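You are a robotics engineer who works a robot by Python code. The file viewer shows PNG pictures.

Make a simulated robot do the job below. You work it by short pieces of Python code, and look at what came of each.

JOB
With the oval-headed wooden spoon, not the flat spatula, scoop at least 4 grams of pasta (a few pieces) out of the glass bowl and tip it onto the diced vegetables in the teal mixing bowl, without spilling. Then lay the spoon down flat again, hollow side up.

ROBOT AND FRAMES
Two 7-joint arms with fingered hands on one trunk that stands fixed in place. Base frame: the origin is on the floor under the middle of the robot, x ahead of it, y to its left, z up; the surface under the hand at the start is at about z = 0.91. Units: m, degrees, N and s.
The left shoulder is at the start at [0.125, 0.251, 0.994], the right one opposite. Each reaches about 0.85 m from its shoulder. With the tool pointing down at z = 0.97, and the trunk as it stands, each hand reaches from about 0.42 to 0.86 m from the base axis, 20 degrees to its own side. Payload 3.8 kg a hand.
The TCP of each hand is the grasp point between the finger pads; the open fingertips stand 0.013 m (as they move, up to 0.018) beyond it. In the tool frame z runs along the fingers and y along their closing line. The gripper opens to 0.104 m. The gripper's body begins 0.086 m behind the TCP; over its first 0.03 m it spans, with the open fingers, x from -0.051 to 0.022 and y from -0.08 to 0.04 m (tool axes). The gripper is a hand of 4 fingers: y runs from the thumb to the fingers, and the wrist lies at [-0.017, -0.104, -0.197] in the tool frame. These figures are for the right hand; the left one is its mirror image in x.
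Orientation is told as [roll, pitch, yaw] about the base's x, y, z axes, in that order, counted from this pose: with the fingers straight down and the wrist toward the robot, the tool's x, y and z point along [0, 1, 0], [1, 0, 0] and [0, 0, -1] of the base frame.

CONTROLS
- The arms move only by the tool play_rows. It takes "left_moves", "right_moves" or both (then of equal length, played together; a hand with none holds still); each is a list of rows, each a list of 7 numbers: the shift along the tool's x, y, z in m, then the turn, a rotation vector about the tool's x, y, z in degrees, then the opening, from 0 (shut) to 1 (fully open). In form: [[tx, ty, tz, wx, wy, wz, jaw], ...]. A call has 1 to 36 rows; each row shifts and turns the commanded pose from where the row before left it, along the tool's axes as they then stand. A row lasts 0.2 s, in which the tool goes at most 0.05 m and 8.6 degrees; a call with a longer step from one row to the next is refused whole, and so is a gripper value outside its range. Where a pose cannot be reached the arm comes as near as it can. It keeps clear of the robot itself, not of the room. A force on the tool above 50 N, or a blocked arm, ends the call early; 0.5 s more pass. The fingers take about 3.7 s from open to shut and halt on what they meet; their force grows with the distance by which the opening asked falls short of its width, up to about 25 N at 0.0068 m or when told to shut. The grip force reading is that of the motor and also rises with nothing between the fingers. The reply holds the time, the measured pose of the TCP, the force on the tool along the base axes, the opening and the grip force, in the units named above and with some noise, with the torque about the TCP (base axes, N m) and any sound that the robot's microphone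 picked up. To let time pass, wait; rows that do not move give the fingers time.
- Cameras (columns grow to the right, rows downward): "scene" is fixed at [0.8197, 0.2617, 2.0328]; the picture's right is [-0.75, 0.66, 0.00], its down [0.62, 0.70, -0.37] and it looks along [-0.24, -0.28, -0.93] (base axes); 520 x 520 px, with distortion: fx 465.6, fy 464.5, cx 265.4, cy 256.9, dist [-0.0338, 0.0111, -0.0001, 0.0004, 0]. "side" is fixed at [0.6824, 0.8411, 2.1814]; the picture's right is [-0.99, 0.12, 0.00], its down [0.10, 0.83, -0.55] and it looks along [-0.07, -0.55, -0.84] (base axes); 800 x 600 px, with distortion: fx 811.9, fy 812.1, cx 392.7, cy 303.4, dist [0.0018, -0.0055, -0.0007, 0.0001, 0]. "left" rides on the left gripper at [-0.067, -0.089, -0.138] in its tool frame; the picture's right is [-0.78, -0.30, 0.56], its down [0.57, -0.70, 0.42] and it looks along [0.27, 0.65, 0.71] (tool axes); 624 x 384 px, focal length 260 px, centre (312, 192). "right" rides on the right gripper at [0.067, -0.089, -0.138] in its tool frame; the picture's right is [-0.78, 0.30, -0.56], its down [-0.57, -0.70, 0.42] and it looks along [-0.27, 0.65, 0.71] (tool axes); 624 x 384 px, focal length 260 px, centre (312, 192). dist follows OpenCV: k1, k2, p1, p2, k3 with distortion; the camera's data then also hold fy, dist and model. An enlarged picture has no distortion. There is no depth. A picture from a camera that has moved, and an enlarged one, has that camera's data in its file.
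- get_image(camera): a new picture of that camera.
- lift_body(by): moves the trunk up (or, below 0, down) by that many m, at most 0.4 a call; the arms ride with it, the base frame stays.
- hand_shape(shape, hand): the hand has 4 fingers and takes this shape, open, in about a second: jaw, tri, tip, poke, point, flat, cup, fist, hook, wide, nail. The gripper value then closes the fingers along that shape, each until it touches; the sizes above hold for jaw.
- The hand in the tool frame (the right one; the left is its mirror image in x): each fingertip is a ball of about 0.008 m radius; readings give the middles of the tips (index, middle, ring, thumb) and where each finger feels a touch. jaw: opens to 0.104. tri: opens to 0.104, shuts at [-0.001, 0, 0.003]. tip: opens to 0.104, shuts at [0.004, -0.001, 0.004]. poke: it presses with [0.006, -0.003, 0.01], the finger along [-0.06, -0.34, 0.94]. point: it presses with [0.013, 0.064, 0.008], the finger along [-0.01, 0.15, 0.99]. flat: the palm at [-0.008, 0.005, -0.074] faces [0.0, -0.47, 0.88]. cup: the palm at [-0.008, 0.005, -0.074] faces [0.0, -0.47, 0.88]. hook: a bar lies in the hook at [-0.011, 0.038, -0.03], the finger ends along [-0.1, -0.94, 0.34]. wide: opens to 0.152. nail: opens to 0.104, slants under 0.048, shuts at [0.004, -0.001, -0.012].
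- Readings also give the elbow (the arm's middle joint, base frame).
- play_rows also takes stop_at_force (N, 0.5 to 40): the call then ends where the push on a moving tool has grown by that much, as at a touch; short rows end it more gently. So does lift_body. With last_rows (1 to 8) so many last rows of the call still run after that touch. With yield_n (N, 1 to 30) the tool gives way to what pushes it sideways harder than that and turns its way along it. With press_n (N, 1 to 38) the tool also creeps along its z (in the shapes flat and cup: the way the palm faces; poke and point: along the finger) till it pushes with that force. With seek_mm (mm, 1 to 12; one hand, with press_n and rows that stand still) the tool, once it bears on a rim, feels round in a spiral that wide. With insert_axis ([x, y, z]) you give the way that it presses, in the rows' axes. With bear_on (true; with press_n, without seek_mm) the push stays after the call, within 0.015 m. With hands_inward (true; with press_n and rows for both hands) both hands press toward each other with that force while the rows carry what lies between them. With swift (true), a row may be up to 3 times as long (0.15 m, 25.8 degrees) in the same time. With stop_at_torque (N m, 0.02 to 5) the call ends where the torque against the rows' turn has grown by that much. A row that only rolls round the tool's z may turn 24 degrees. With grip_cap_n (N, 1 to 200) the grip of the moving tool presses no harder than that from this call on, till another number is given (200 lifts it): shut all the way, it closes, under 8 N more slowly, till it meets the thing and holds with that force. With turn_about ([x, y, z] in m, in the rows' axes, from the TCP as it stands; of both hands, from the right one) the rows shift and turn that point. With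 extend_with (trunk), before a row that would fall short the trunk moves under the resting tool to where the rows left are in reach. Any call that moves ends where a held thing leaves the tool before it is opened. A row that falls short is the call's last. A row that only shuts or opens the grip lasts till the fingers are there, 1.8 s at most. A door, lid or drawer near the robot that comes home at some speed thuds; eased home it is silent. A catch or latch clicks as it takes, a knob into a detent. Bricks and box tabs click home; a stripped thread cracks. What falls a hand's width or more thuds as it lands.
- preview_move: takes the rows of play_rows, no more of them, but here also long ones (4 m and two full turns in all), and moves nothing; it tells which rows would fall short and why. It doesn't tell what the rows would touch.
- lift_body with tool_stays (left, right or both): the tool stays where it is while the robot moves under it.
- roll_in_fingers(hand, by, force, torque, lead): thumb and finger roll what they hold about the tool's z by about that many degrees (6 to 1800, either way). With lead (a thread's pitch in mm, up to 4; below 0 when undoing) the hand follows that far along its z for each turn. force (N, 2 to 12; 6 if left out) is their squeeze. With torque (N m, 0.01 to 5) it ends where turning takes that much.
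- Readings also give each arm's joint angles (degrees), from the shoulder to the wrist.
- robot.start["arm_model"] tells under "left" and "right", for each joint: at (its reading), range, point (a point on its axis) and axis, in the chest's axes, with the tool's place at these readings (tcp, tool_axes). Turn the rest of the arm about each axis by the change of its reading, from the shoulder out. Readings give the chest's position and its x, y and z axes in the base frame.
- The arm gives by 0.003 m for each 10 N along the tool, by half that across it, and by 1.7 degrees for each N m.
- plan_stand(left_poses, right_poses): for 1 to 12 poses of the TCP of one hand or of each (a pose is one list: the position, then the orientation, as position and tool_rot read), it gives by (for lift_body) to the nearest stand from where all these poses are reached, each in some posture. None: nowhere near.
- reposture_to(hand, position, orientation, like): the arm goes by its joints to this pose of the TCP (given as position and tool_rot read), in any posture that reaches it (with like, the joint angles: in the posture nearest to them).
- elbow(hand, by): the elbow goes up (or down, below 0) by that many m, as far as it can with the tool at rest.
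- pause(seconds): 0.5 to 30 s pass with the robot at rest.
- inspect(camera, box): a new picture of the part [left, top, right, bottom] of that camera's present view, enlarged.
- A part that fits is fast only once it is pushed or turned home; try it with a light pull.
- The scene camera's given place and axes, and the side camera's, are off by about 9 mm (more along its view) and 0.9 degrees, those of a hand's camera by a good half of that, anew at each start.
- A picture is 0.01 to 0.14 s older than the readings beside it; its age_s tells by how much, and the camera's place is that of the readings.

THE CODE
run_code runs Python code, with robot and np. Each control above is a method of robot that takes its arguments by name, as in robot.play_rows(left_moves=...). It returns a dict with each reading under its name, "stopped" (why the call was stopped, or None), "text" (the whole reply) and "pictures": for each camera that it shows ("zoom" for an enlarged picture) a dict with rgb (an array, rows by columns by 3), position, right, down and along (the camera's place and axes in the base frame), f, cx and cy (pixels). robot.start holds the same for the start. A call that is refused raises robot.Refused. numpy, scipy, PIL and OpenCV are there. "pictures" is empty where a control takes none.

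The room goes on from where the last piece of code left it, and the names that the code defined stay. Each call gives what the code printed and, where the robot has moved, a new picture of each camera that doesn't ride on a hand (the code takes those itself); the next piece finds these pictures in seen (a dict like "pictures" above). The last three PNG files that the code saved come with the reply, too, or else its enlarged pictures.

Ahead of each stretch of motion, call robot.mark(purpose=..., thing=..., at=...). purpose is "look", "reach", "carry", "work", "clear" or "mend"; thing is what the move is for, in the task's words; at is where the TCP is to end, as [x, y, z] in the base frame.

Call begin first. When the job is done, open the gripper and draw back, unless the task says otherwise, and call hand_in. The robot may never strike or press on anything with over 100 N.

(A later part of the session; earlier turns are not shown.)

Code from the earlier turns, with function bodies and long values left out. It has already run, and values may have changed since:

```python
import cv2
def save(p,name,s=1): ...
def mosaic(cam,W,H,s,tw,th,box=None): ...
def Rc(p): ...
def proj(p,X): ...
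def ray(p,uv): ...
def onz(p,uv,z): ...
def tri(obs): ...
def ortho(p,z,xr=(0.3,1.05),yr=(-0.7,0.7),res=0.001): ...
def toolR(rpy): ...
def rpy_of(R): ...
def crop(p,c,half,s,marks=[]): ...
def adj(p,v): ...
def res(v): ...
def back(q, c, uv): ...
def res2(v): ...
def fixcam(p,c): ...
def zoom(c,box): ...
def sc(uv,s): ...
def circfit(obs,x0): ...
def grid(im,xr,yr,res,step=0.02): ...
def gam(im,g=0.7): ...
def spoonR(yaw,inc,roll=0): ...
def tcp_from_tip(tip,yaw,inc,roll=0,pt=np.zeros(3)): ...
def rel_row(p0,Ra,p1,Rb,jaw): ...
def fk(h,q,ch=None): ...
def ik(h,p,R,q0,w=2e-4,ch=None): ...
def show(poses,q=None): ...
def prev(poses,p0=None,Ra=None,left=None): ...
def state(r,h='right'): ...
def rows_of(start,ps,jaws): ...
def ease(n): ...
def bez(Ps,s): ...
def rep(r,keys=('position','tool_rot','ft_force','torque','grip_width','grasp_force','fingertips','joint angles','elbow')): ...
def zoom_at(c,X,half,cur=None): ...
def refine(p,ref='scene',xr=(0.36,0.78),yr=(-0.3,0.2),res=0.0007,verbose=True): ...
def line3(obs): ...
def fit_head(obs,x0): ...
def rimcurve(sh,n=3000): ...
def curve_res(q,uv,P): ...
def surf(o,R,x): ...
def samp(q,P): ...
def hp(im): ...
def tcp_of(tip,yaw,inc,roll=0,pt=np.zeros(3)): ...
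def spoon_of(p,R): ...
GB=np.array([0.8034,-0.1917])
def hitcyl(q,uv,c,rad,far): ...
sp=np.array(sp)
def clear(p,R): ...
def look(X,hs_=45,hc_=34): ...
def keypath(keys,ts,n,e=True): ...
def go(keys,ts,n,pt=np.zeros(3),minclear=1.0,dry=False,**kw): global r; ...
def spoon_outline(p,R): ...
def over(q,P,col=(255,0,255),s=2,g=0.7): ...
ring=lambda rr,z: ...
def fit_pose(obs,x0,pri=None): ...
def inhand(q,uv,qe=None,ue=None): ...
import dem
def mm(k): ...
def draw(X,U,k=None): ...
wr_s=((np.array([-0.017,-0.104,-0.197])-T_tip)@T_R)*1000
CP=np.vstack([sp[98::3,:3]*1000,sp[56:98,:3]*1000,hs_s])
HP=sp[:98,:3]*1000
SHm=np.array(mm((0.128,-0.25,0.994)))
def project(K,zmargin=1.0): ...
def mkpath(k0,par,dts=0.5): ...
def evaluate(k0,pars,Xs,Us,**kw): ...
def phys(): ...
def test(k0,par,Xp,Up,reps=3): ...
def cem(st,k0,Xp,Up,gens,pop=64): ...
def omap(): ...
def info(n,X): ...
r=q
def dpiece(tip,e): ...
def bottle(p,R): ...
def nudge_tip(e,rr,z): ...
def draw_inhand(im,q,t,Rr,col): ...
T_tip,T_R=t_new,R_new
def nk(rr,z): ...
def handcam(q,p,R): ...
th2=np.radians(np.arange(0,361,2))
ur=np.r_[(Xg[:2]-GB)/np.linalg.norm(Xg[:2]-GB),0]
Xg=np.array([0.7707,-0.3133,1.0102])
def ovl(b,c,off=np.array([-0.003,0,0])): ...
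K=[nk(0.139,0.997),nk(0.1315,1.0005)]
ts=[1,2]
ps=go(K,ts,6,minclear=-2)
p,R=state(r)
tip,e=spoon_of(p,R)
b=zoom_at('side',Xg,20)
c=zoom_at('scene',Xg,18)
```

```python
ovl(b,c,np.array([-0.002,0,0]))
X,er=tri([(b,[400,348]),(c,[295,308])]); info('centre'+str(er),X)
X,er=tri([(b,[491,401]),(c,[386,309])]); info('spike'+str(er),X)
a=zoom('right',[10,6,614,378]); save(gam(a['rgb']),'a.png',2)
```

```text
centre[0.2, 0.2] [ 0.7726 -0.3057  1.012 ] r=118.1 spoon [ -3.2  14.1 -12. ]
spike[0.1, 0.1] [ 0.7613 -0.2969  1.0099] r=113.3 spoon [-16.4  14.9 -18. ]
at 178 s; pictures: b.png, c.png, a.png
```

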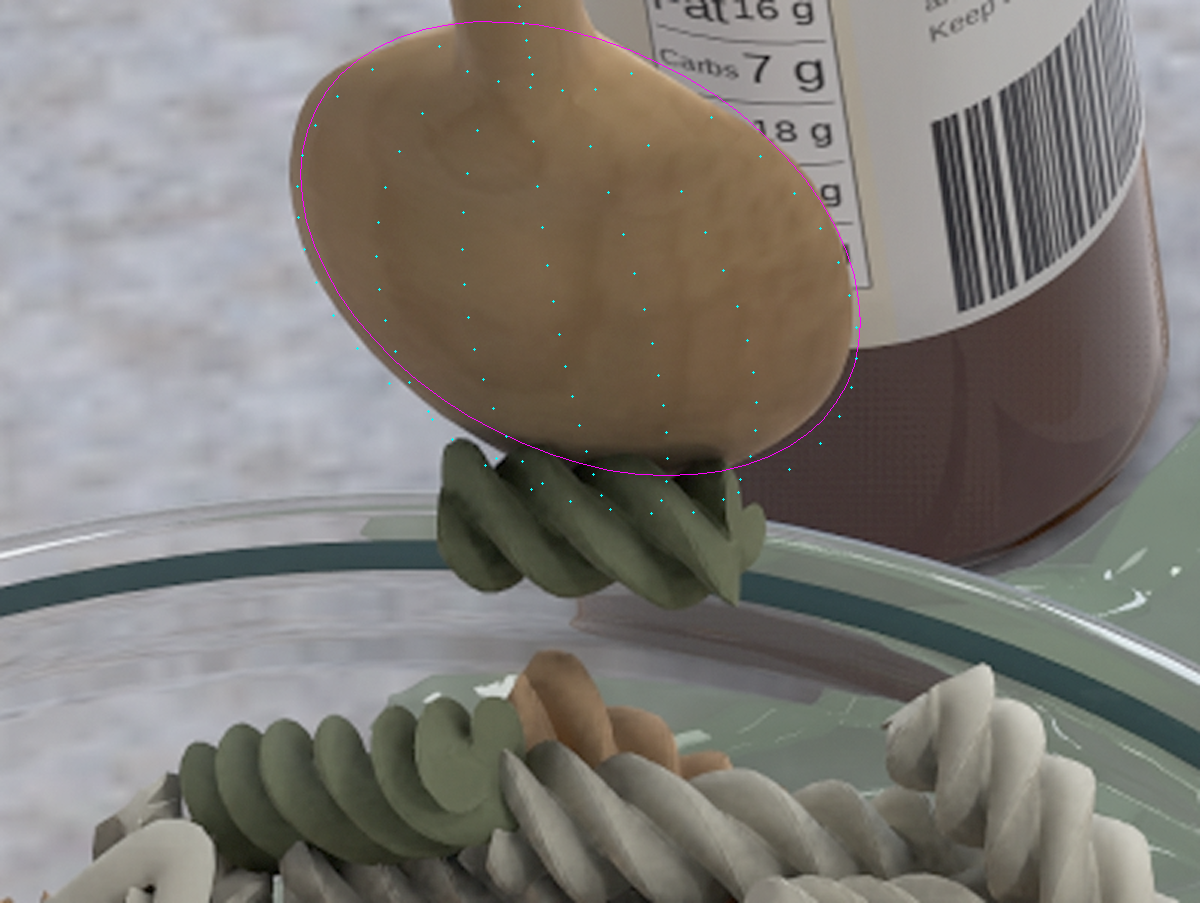

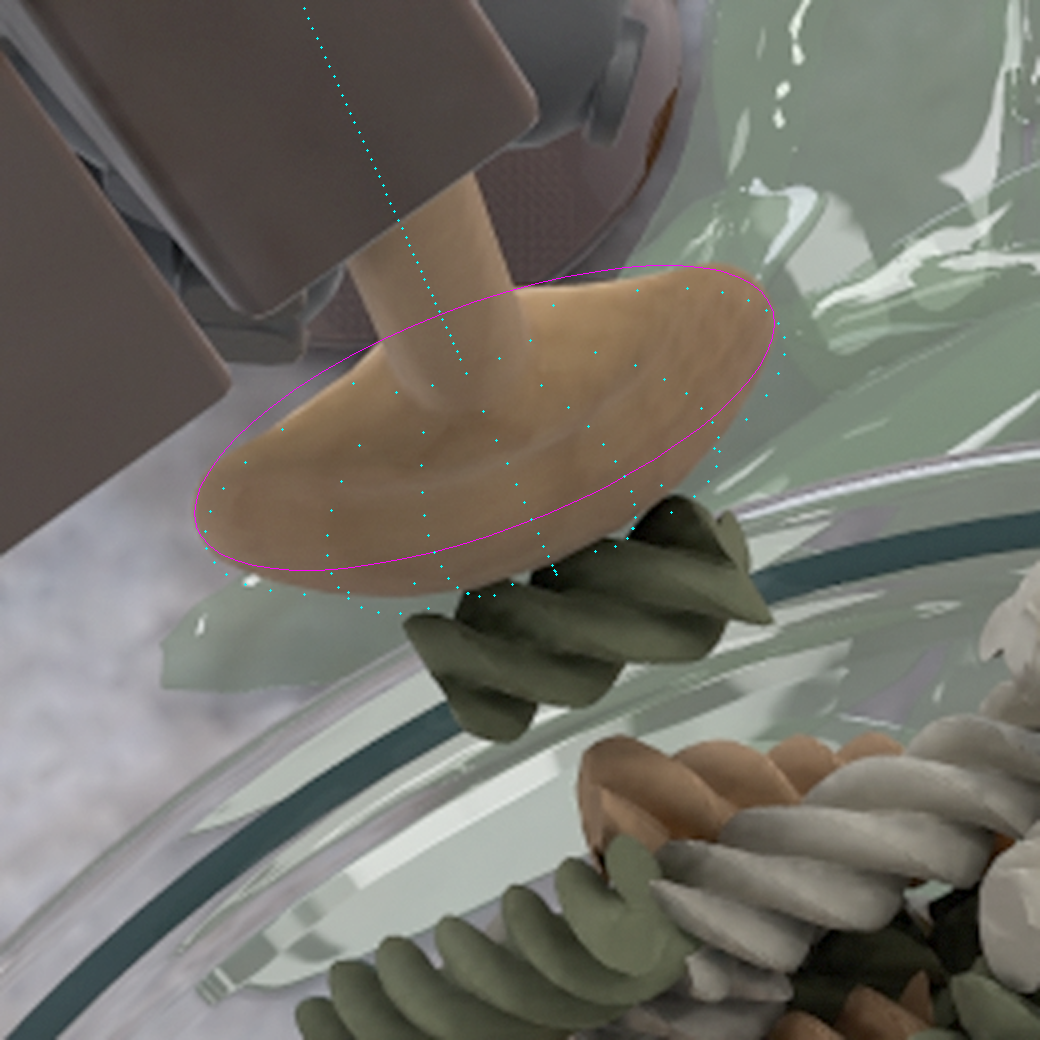

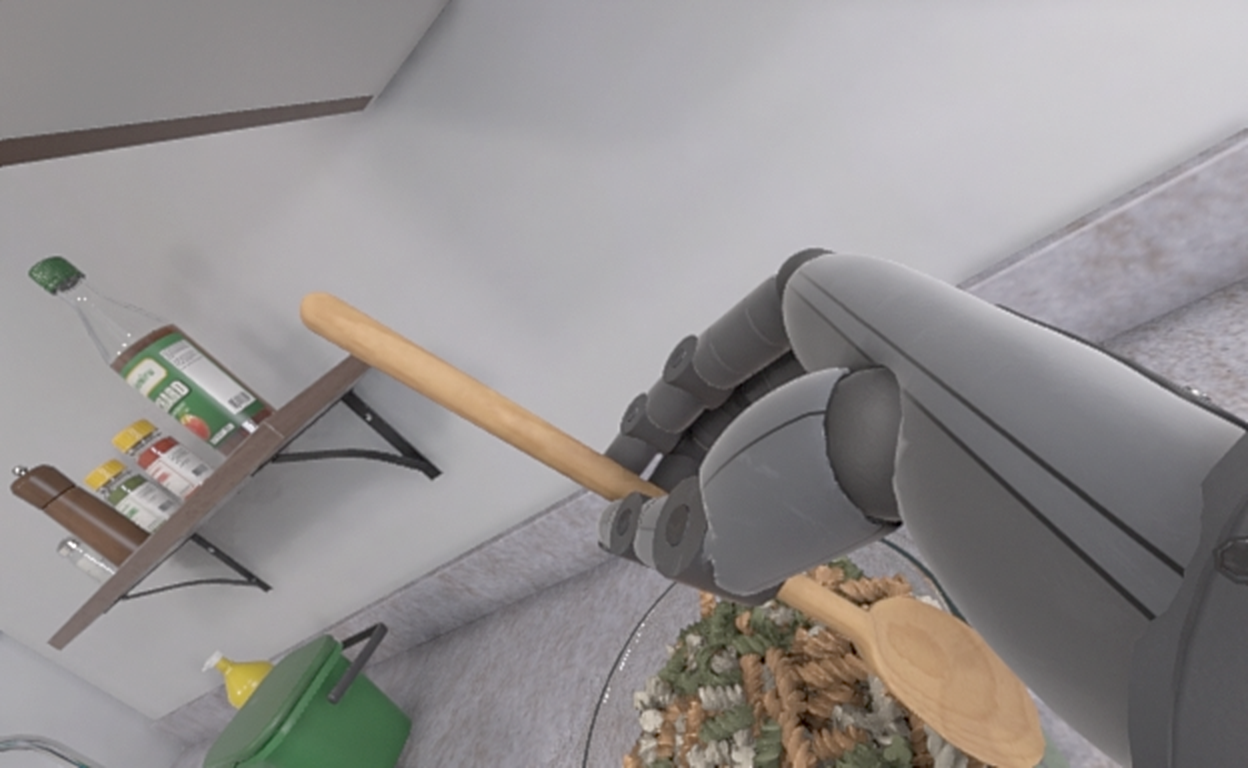

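```python
def rk(dr,dz): return tuple(tip-ur*dr+[0,0,dz])+tuple(e)
K=[rk(0.006,0.0045),rk(0.013,0.007),rk(0.021,0.009)]; ts=[1,2,3]
ps=go(K,ts,7,dry=True)
robot.mark(purpose='mend',thing='pasta piece on the rim of the glass bowl',at=[float(x) for x in ps[-1][0]])
ps=go(K,ts,7,minclear=-6)
p,R=state(r); tip,e=spoon_of(p,R); Rs=spoonR(*e)
a,b,c=look([0.775,-0.26,1.0],42,40)
```

```text
clear [ -4.4 417.2 129.  404.9]
rows 7 max step 0.0040 m 0.00 deg
every row is in reach
NOT RUN
clear [ -4.4 417.2 129.  404.9]
rows 7 max step 0.0040 m 0.00 deg
every row is in reach
stopped None clock 180.0
clock: 180.0
right_position: [0.7737, -0.2442, 1.1808]
right_tool_rot: [80.2, -6.9, -15.1]
right_ft_force: [-0.1, 0.1, -0.1]
right_torque: [-0.02, 0.01, -0.03]
right_grip_width: 0.0044
right_grasp_force: 19.3
right_shape: jaw
right_fingertips: [[0.0076, 0.0102, 0.004], [-0.0114, 0.0104, 0.0041], [-0.0298, 0.0099, 0.001], [0.0001, -0.0126, 0.0031]]
right_touch: [[0.008, 0.0043, 0.0042], [-0.011, 0.0057, 0.0028], [-0.0301, 0.0034, -0.0017], [-0.0001, -0.0069, 0.0032]]
right_joint angles: [111.0, 45.0, -57.8, 66.4, 106.5, -40.8, 54.7]
right_elbow: [0.3683, -0.4641, 1.029]
right joints allow a turn about the tool's z of: [60.0, -60.0]
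trunk travel left (down, up): [-0.149, 0.607]
chest position: [0.1095, -0.0002, 0.9976]
(array([ 0.7767, -0.3024,  1.0109]), array([ 1.4319, 71.7769, 15.7008]))
at 181 s; pictures: scene, side, a.png, b.png, c.png
```

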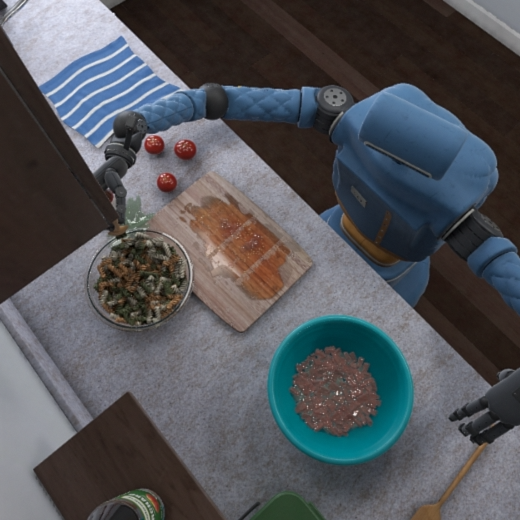

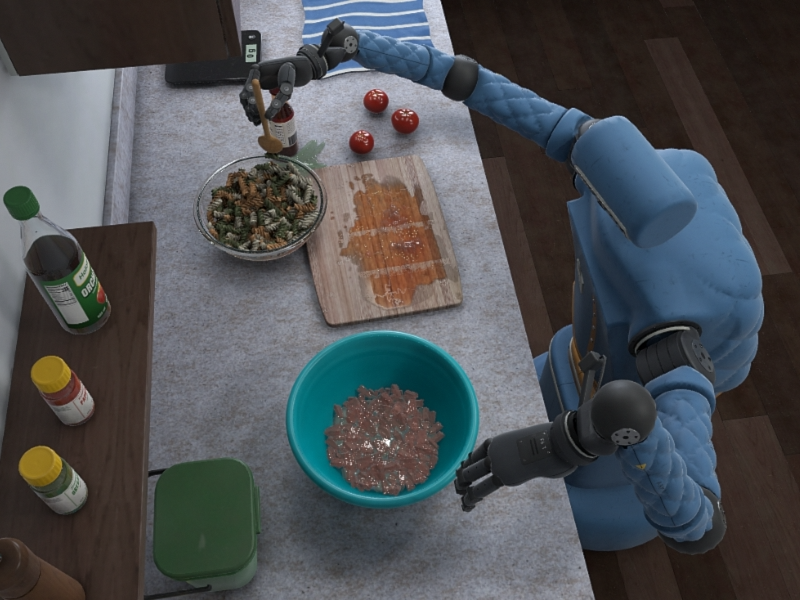

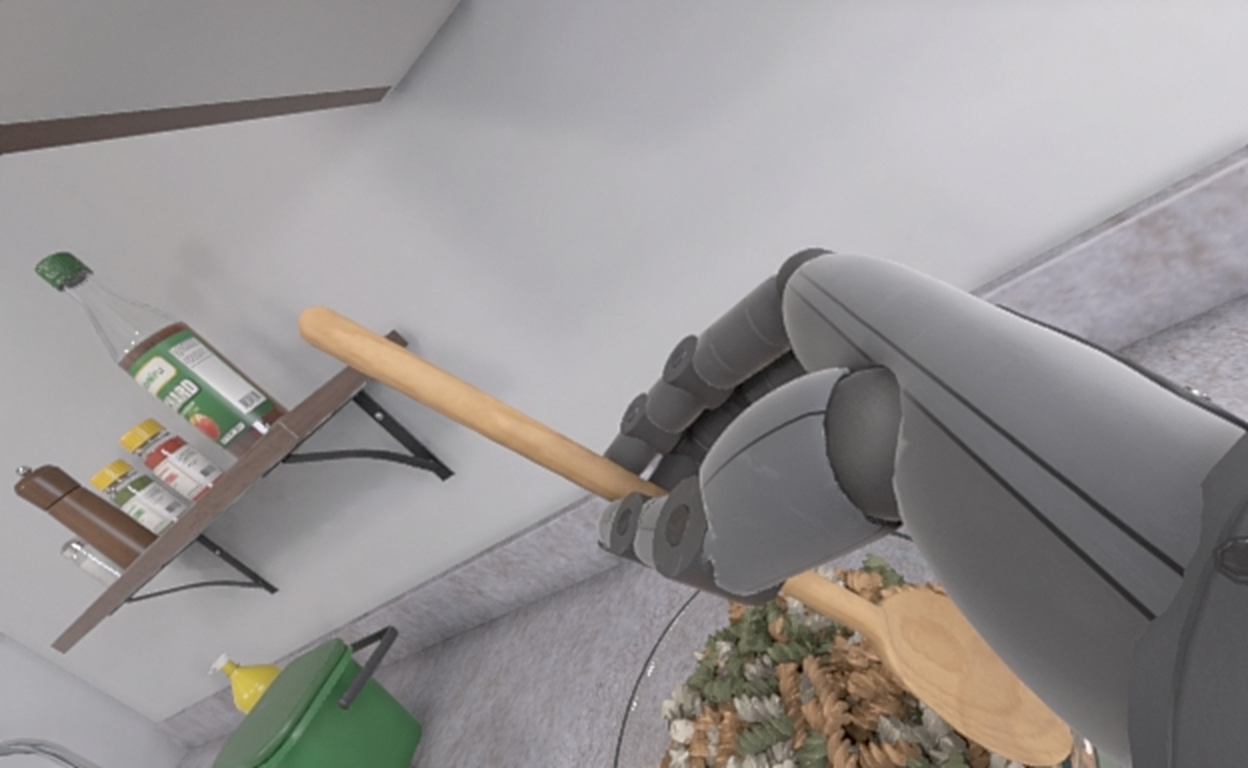

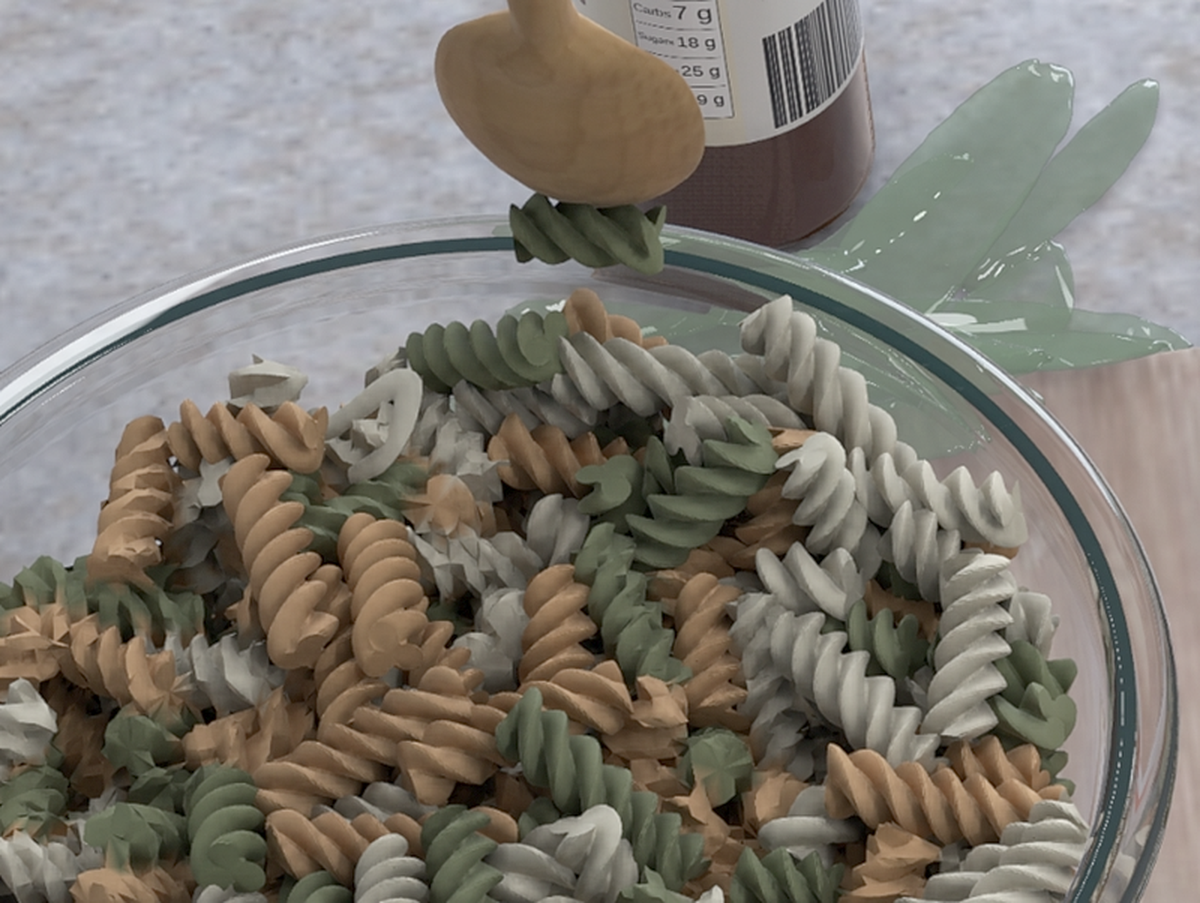

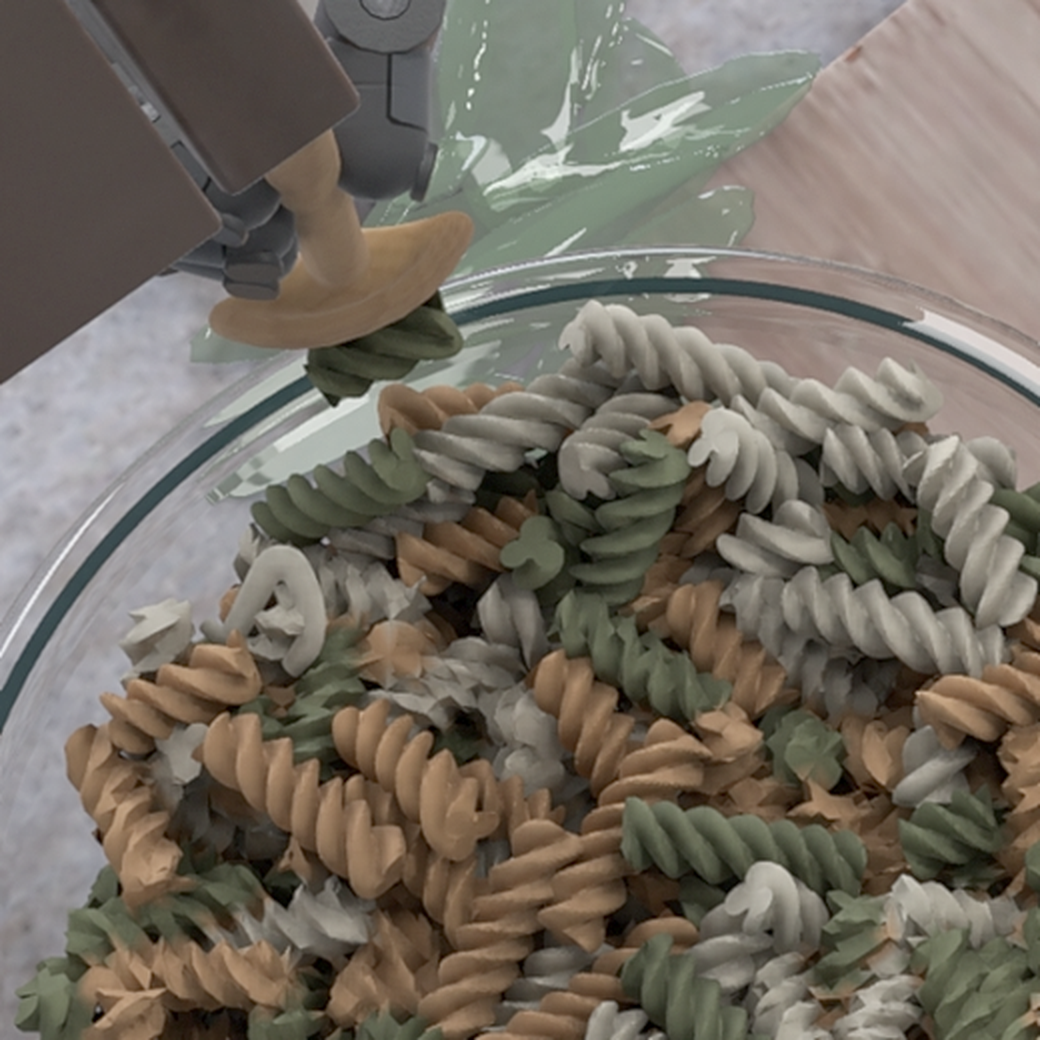

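```python
b=zoom_at('side',Xg,20); c=zoom_at('scene',Xg,18)
ovl(b,c,np.array([-0.002,0,0]))
a2=zoom('right',[420,270,605,384]); q2=handcam(a2,p,R); im=cv2.resize(gam(a2['rgb']),None,fx=2,fy=2,interpolation=cv2.INTER_CUBIC)
for rr,z,col in[(0.1215,1.006,(255,0,0)),(0.126,1.004,(255,255,0)),(0.117,1.005,(0,255,255))]:
    u=proj(q2,np.c_[GB[0]+0.003+rr*np.cos(th2),GB[1]+rr*np.sin(th2),th2*0+z]); cv2.polylines(im,[np.round((u+0.5)*2).astype(np.int32)],False,col,1)
save(im,'a.png')
```

```text
at 186 s; pictures: b.png, c.png, a.png
```

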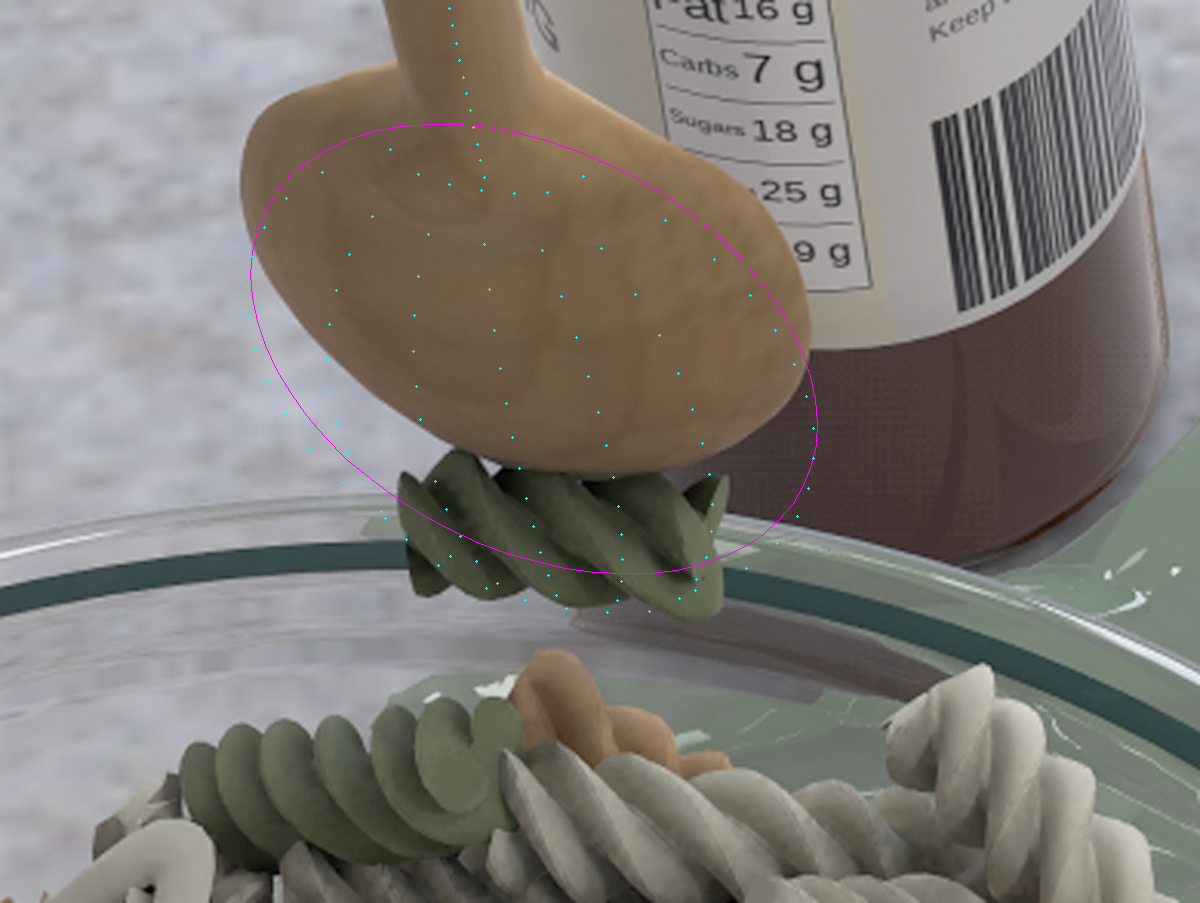

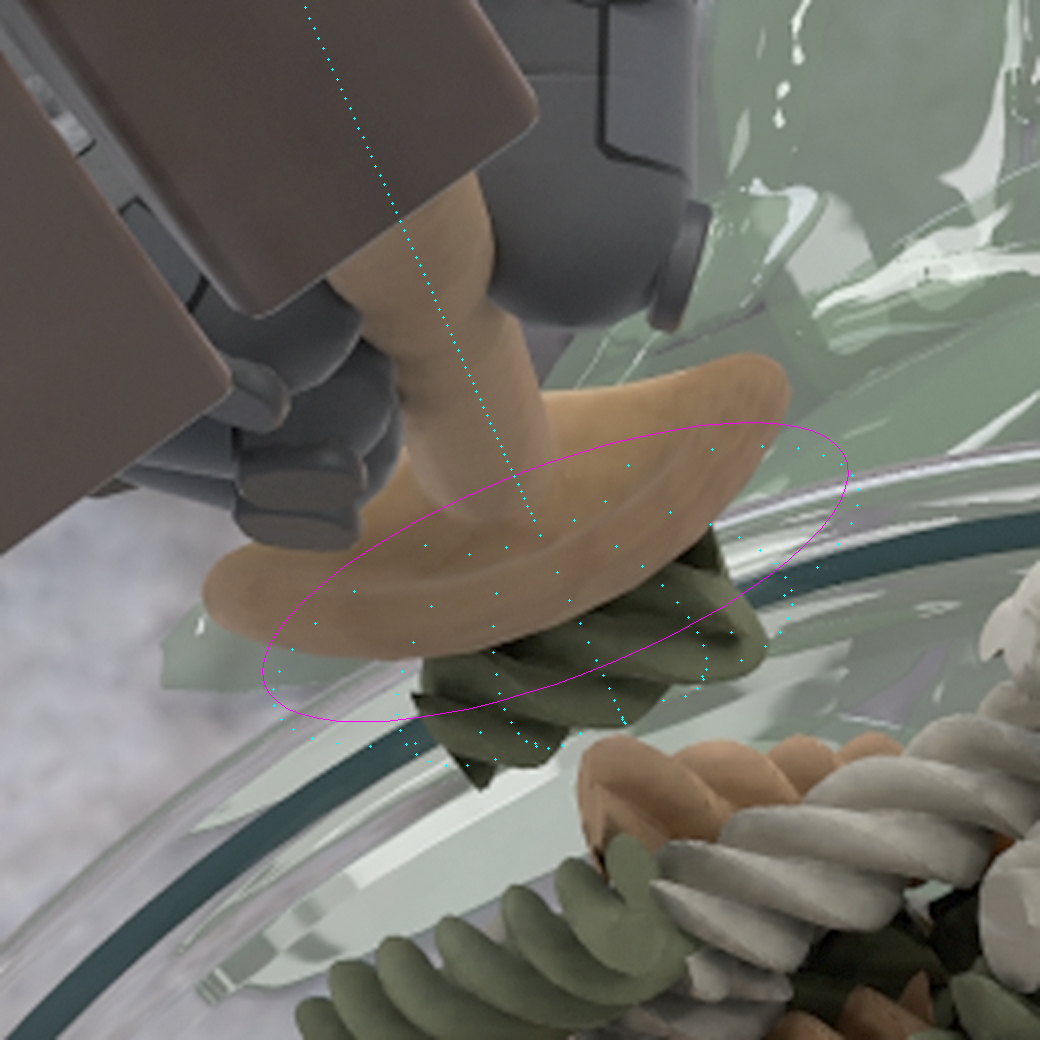

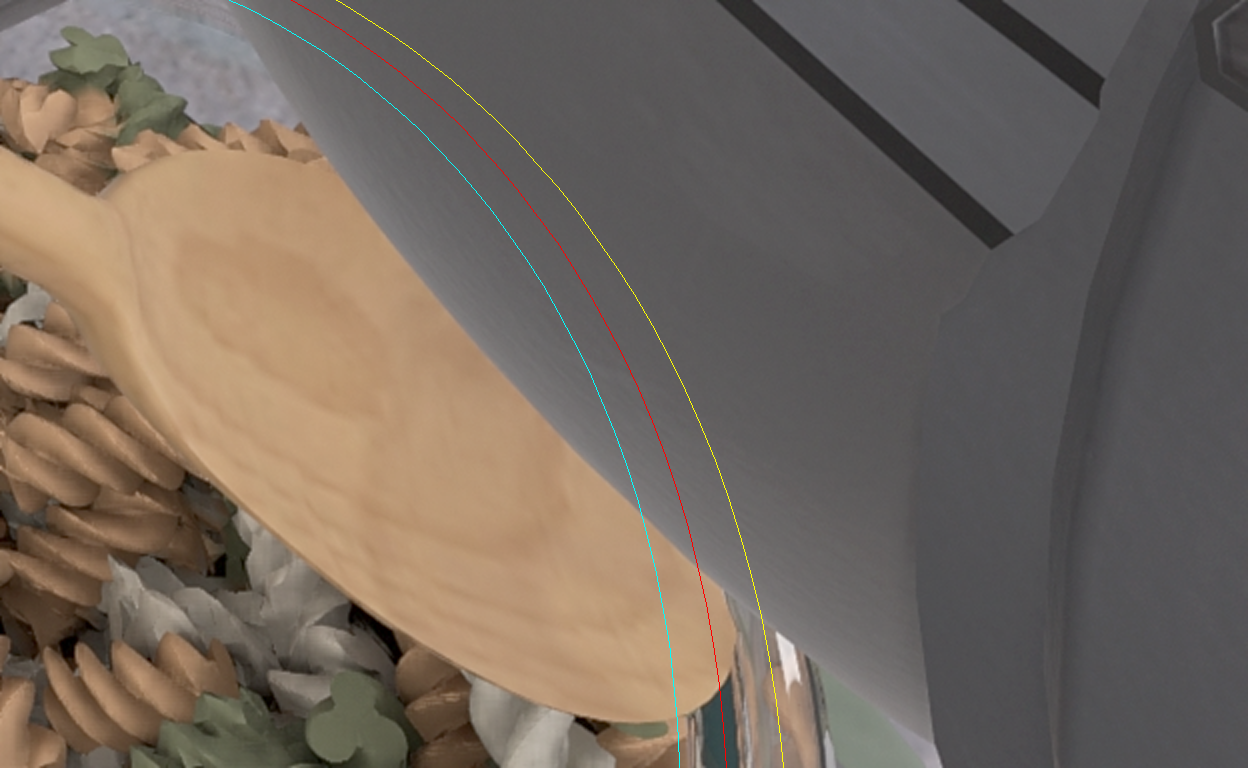

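```python
for n,ub,uc in [('spike L top',(403,473),(414,695)),('spike L low',(418,595),(482,789)),('spike R',(725,476),(712,524))]:
    X,er=tri([(b,sc(ub,1.5)),(c,sc(uc,2))]); info(n+str(er),X)
K=[rk(0.006,0.0005),rk(0.012,0.0005)]; ts=[1,2]
ps=go(K,ts,5,dry=True)
robot.mark(purpose='mend',thing='pasta piece on the rim of the glass bowl',at=[float(x) for x in ps[-1][0]])
ps=go(K,ts,5,minclear=-6)
p,R=state(r); tip,e=spoon_of(p,R); Rs=spoonR(*e)
a,b,c=look([0.775,-0.26,1.0],42,40)
```

```text
spike L top[0.1, 0.1] [ 0.7882 -0.3031  1.0231] r=112.4 spoon [12.4 11.2  1.5]
spike L low[0.0, 0.0] [ 0.7884 -0.2978  1.0134] r=107.2 spoon [10.5  3.7 -6.3]
spike R[0.1, 0.1] [ 0.7608 -0.301   1.0211] r=117.3 spoon [-14.8  10.2   5.8]
clear [  6.2 407.  137.7 394.7]
rows 5 max step 0.0030 m 0.00 deg
every row is in reach
NOT RUN
clear [  6.2 407.  137.7 394.7]
rows 5 max step 0.0030 m 0.00 deg
every row is in reach
stopped None clock 190.5
clock: 190.5
right_position: [0.7791, -0.2325, 1.1822]
right_tool_rot: [80.4, -6.9, -15.0]
right_ft_force: [0.3, 0.7, -0.2]
right_torque: [0.01, 0.01, -0.01]
right_grip_width: 0.0043
right_grasp_force: 20.1
right_shape: jaw
right_fingertips: [[0.0076, 0.0102, 0.004], [-0.0111, 0.0105, 0.004], [-0.0303, 0.0119, 0.0], [0.0001, -0.0126, 0.0031]]
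right_touch: [[0.0081, 0.0065, 0.0041], [-0.0104, 0.0051, 0.0021], [-0.0299, 0.0042, -0.0002], [0.0002, -0.0057, 0.0031]]
right_joint angles: [111.3, 43.6, -58.4, 66.2, 105.2, -40.0, 56.1]
right_elbow: [0.3755, -0.4552, 1.0297]
right joints allow a turn about the tool's z of: [60.0, -60.0]
trunk travel left (down, up): [-0.149, 0.607]
chest position: [0.1096, -0.0001, 0.9975]
(array([ 0.7824, -0.2901,  1.0121]), array([ 1.7295, 71.9671, 15.8834]))
at 191 s; pictures: scene, side, a.png, b.png, c.png
```

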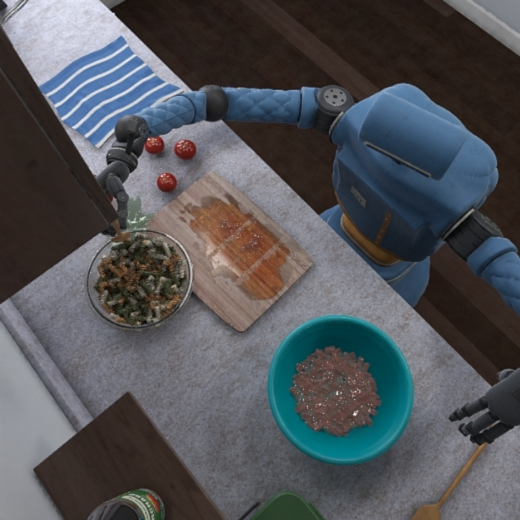

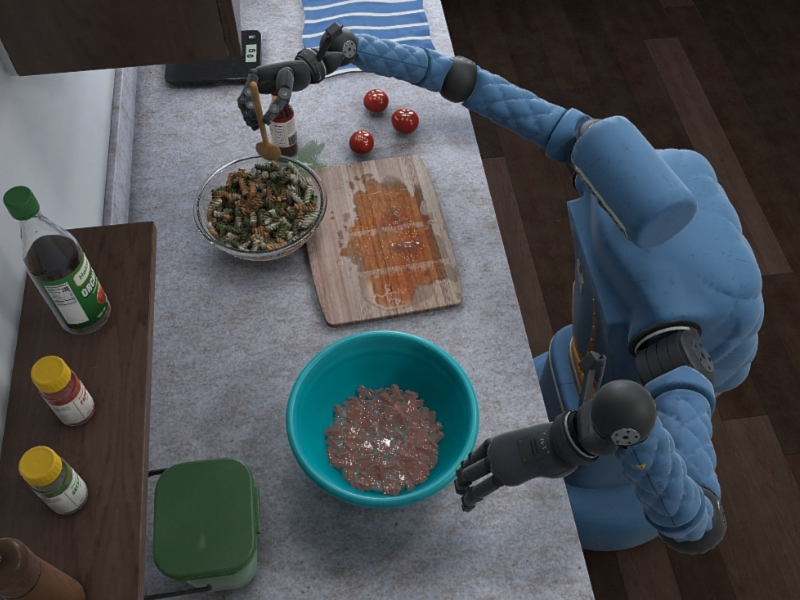

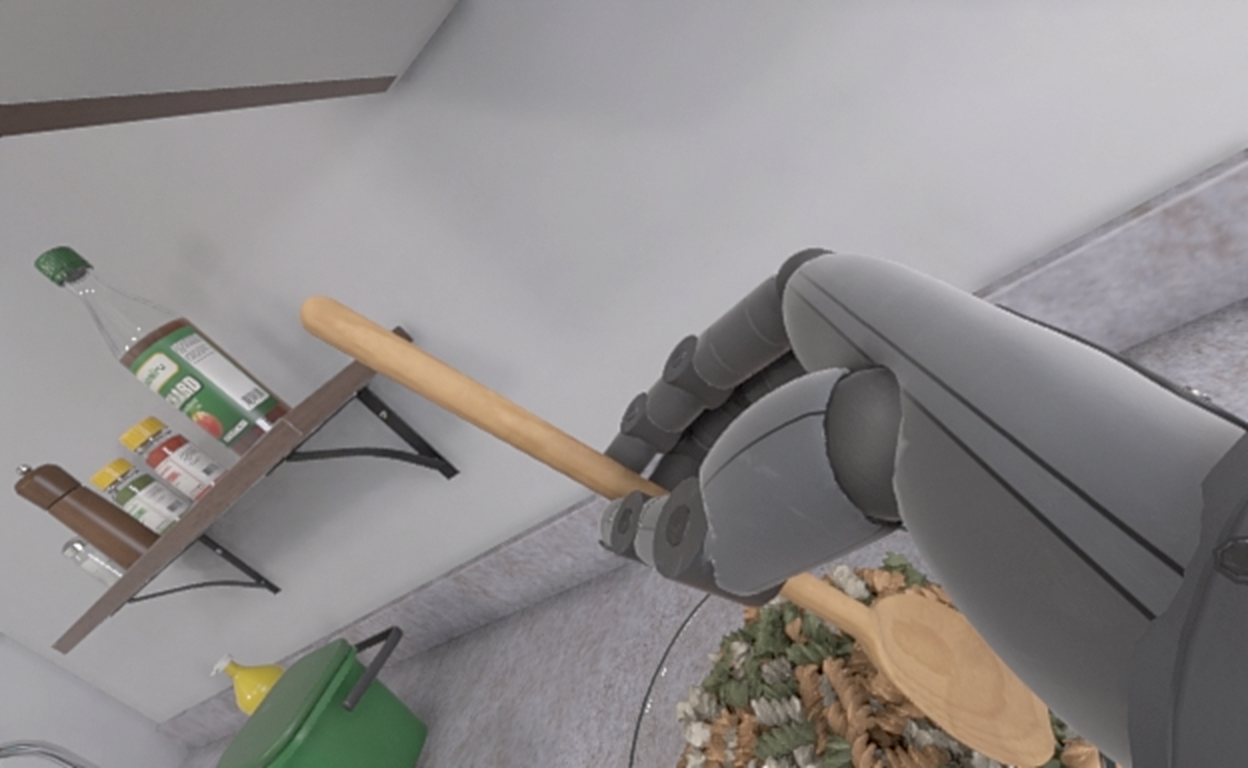

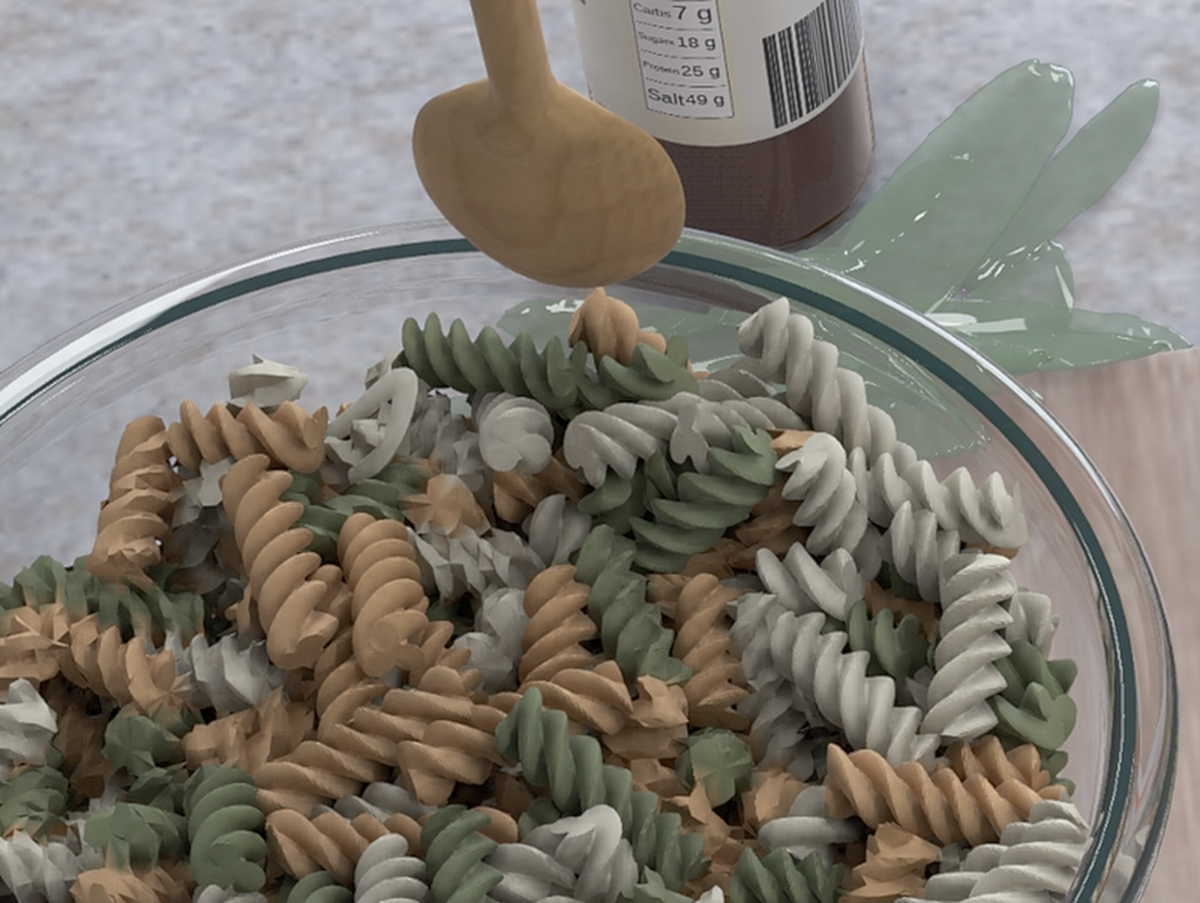

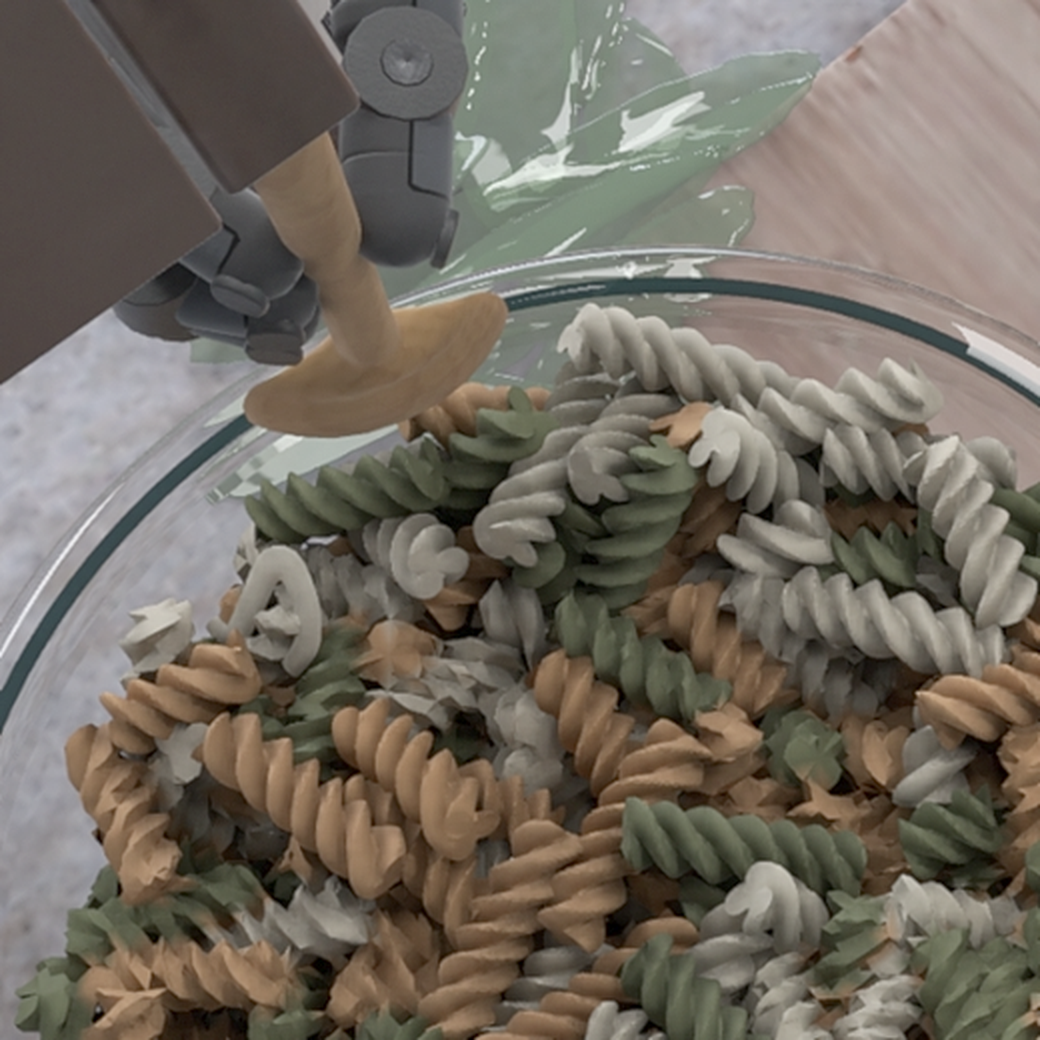

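```python
print(dem.__file__, SHm, wr_s, HP.shape, CP.shape)
import os; print(os.cpu_count())
a2=zoom('right',[420,270,605,384]); im=cv2.resize(gam(a2['rgb']),None,fx=2,fy=2,interpolation=cv2.INTER_CUBIC); draw_inhand(im,a2,T_tip,T_R,(255,0,255)); save(im,'a.png')
cm=zoom_at('scene',[0.775,-0.215,0.99],46); xr,yr=(0.68,0.86),(-0.32,-0.16)
save(grid(gam(ortho(cm,0.99,xr,yr,0.0002)[0]),xr,yr,0.0002),'b.png')
```

```text
/workdir/runs/start0/dem.py [-675.4  -58.3   94. ] [-112.1887  131.423   186.264 ] (98, 3) (75, 3)
2
at 191 s; pictures: a.png, b.png
```

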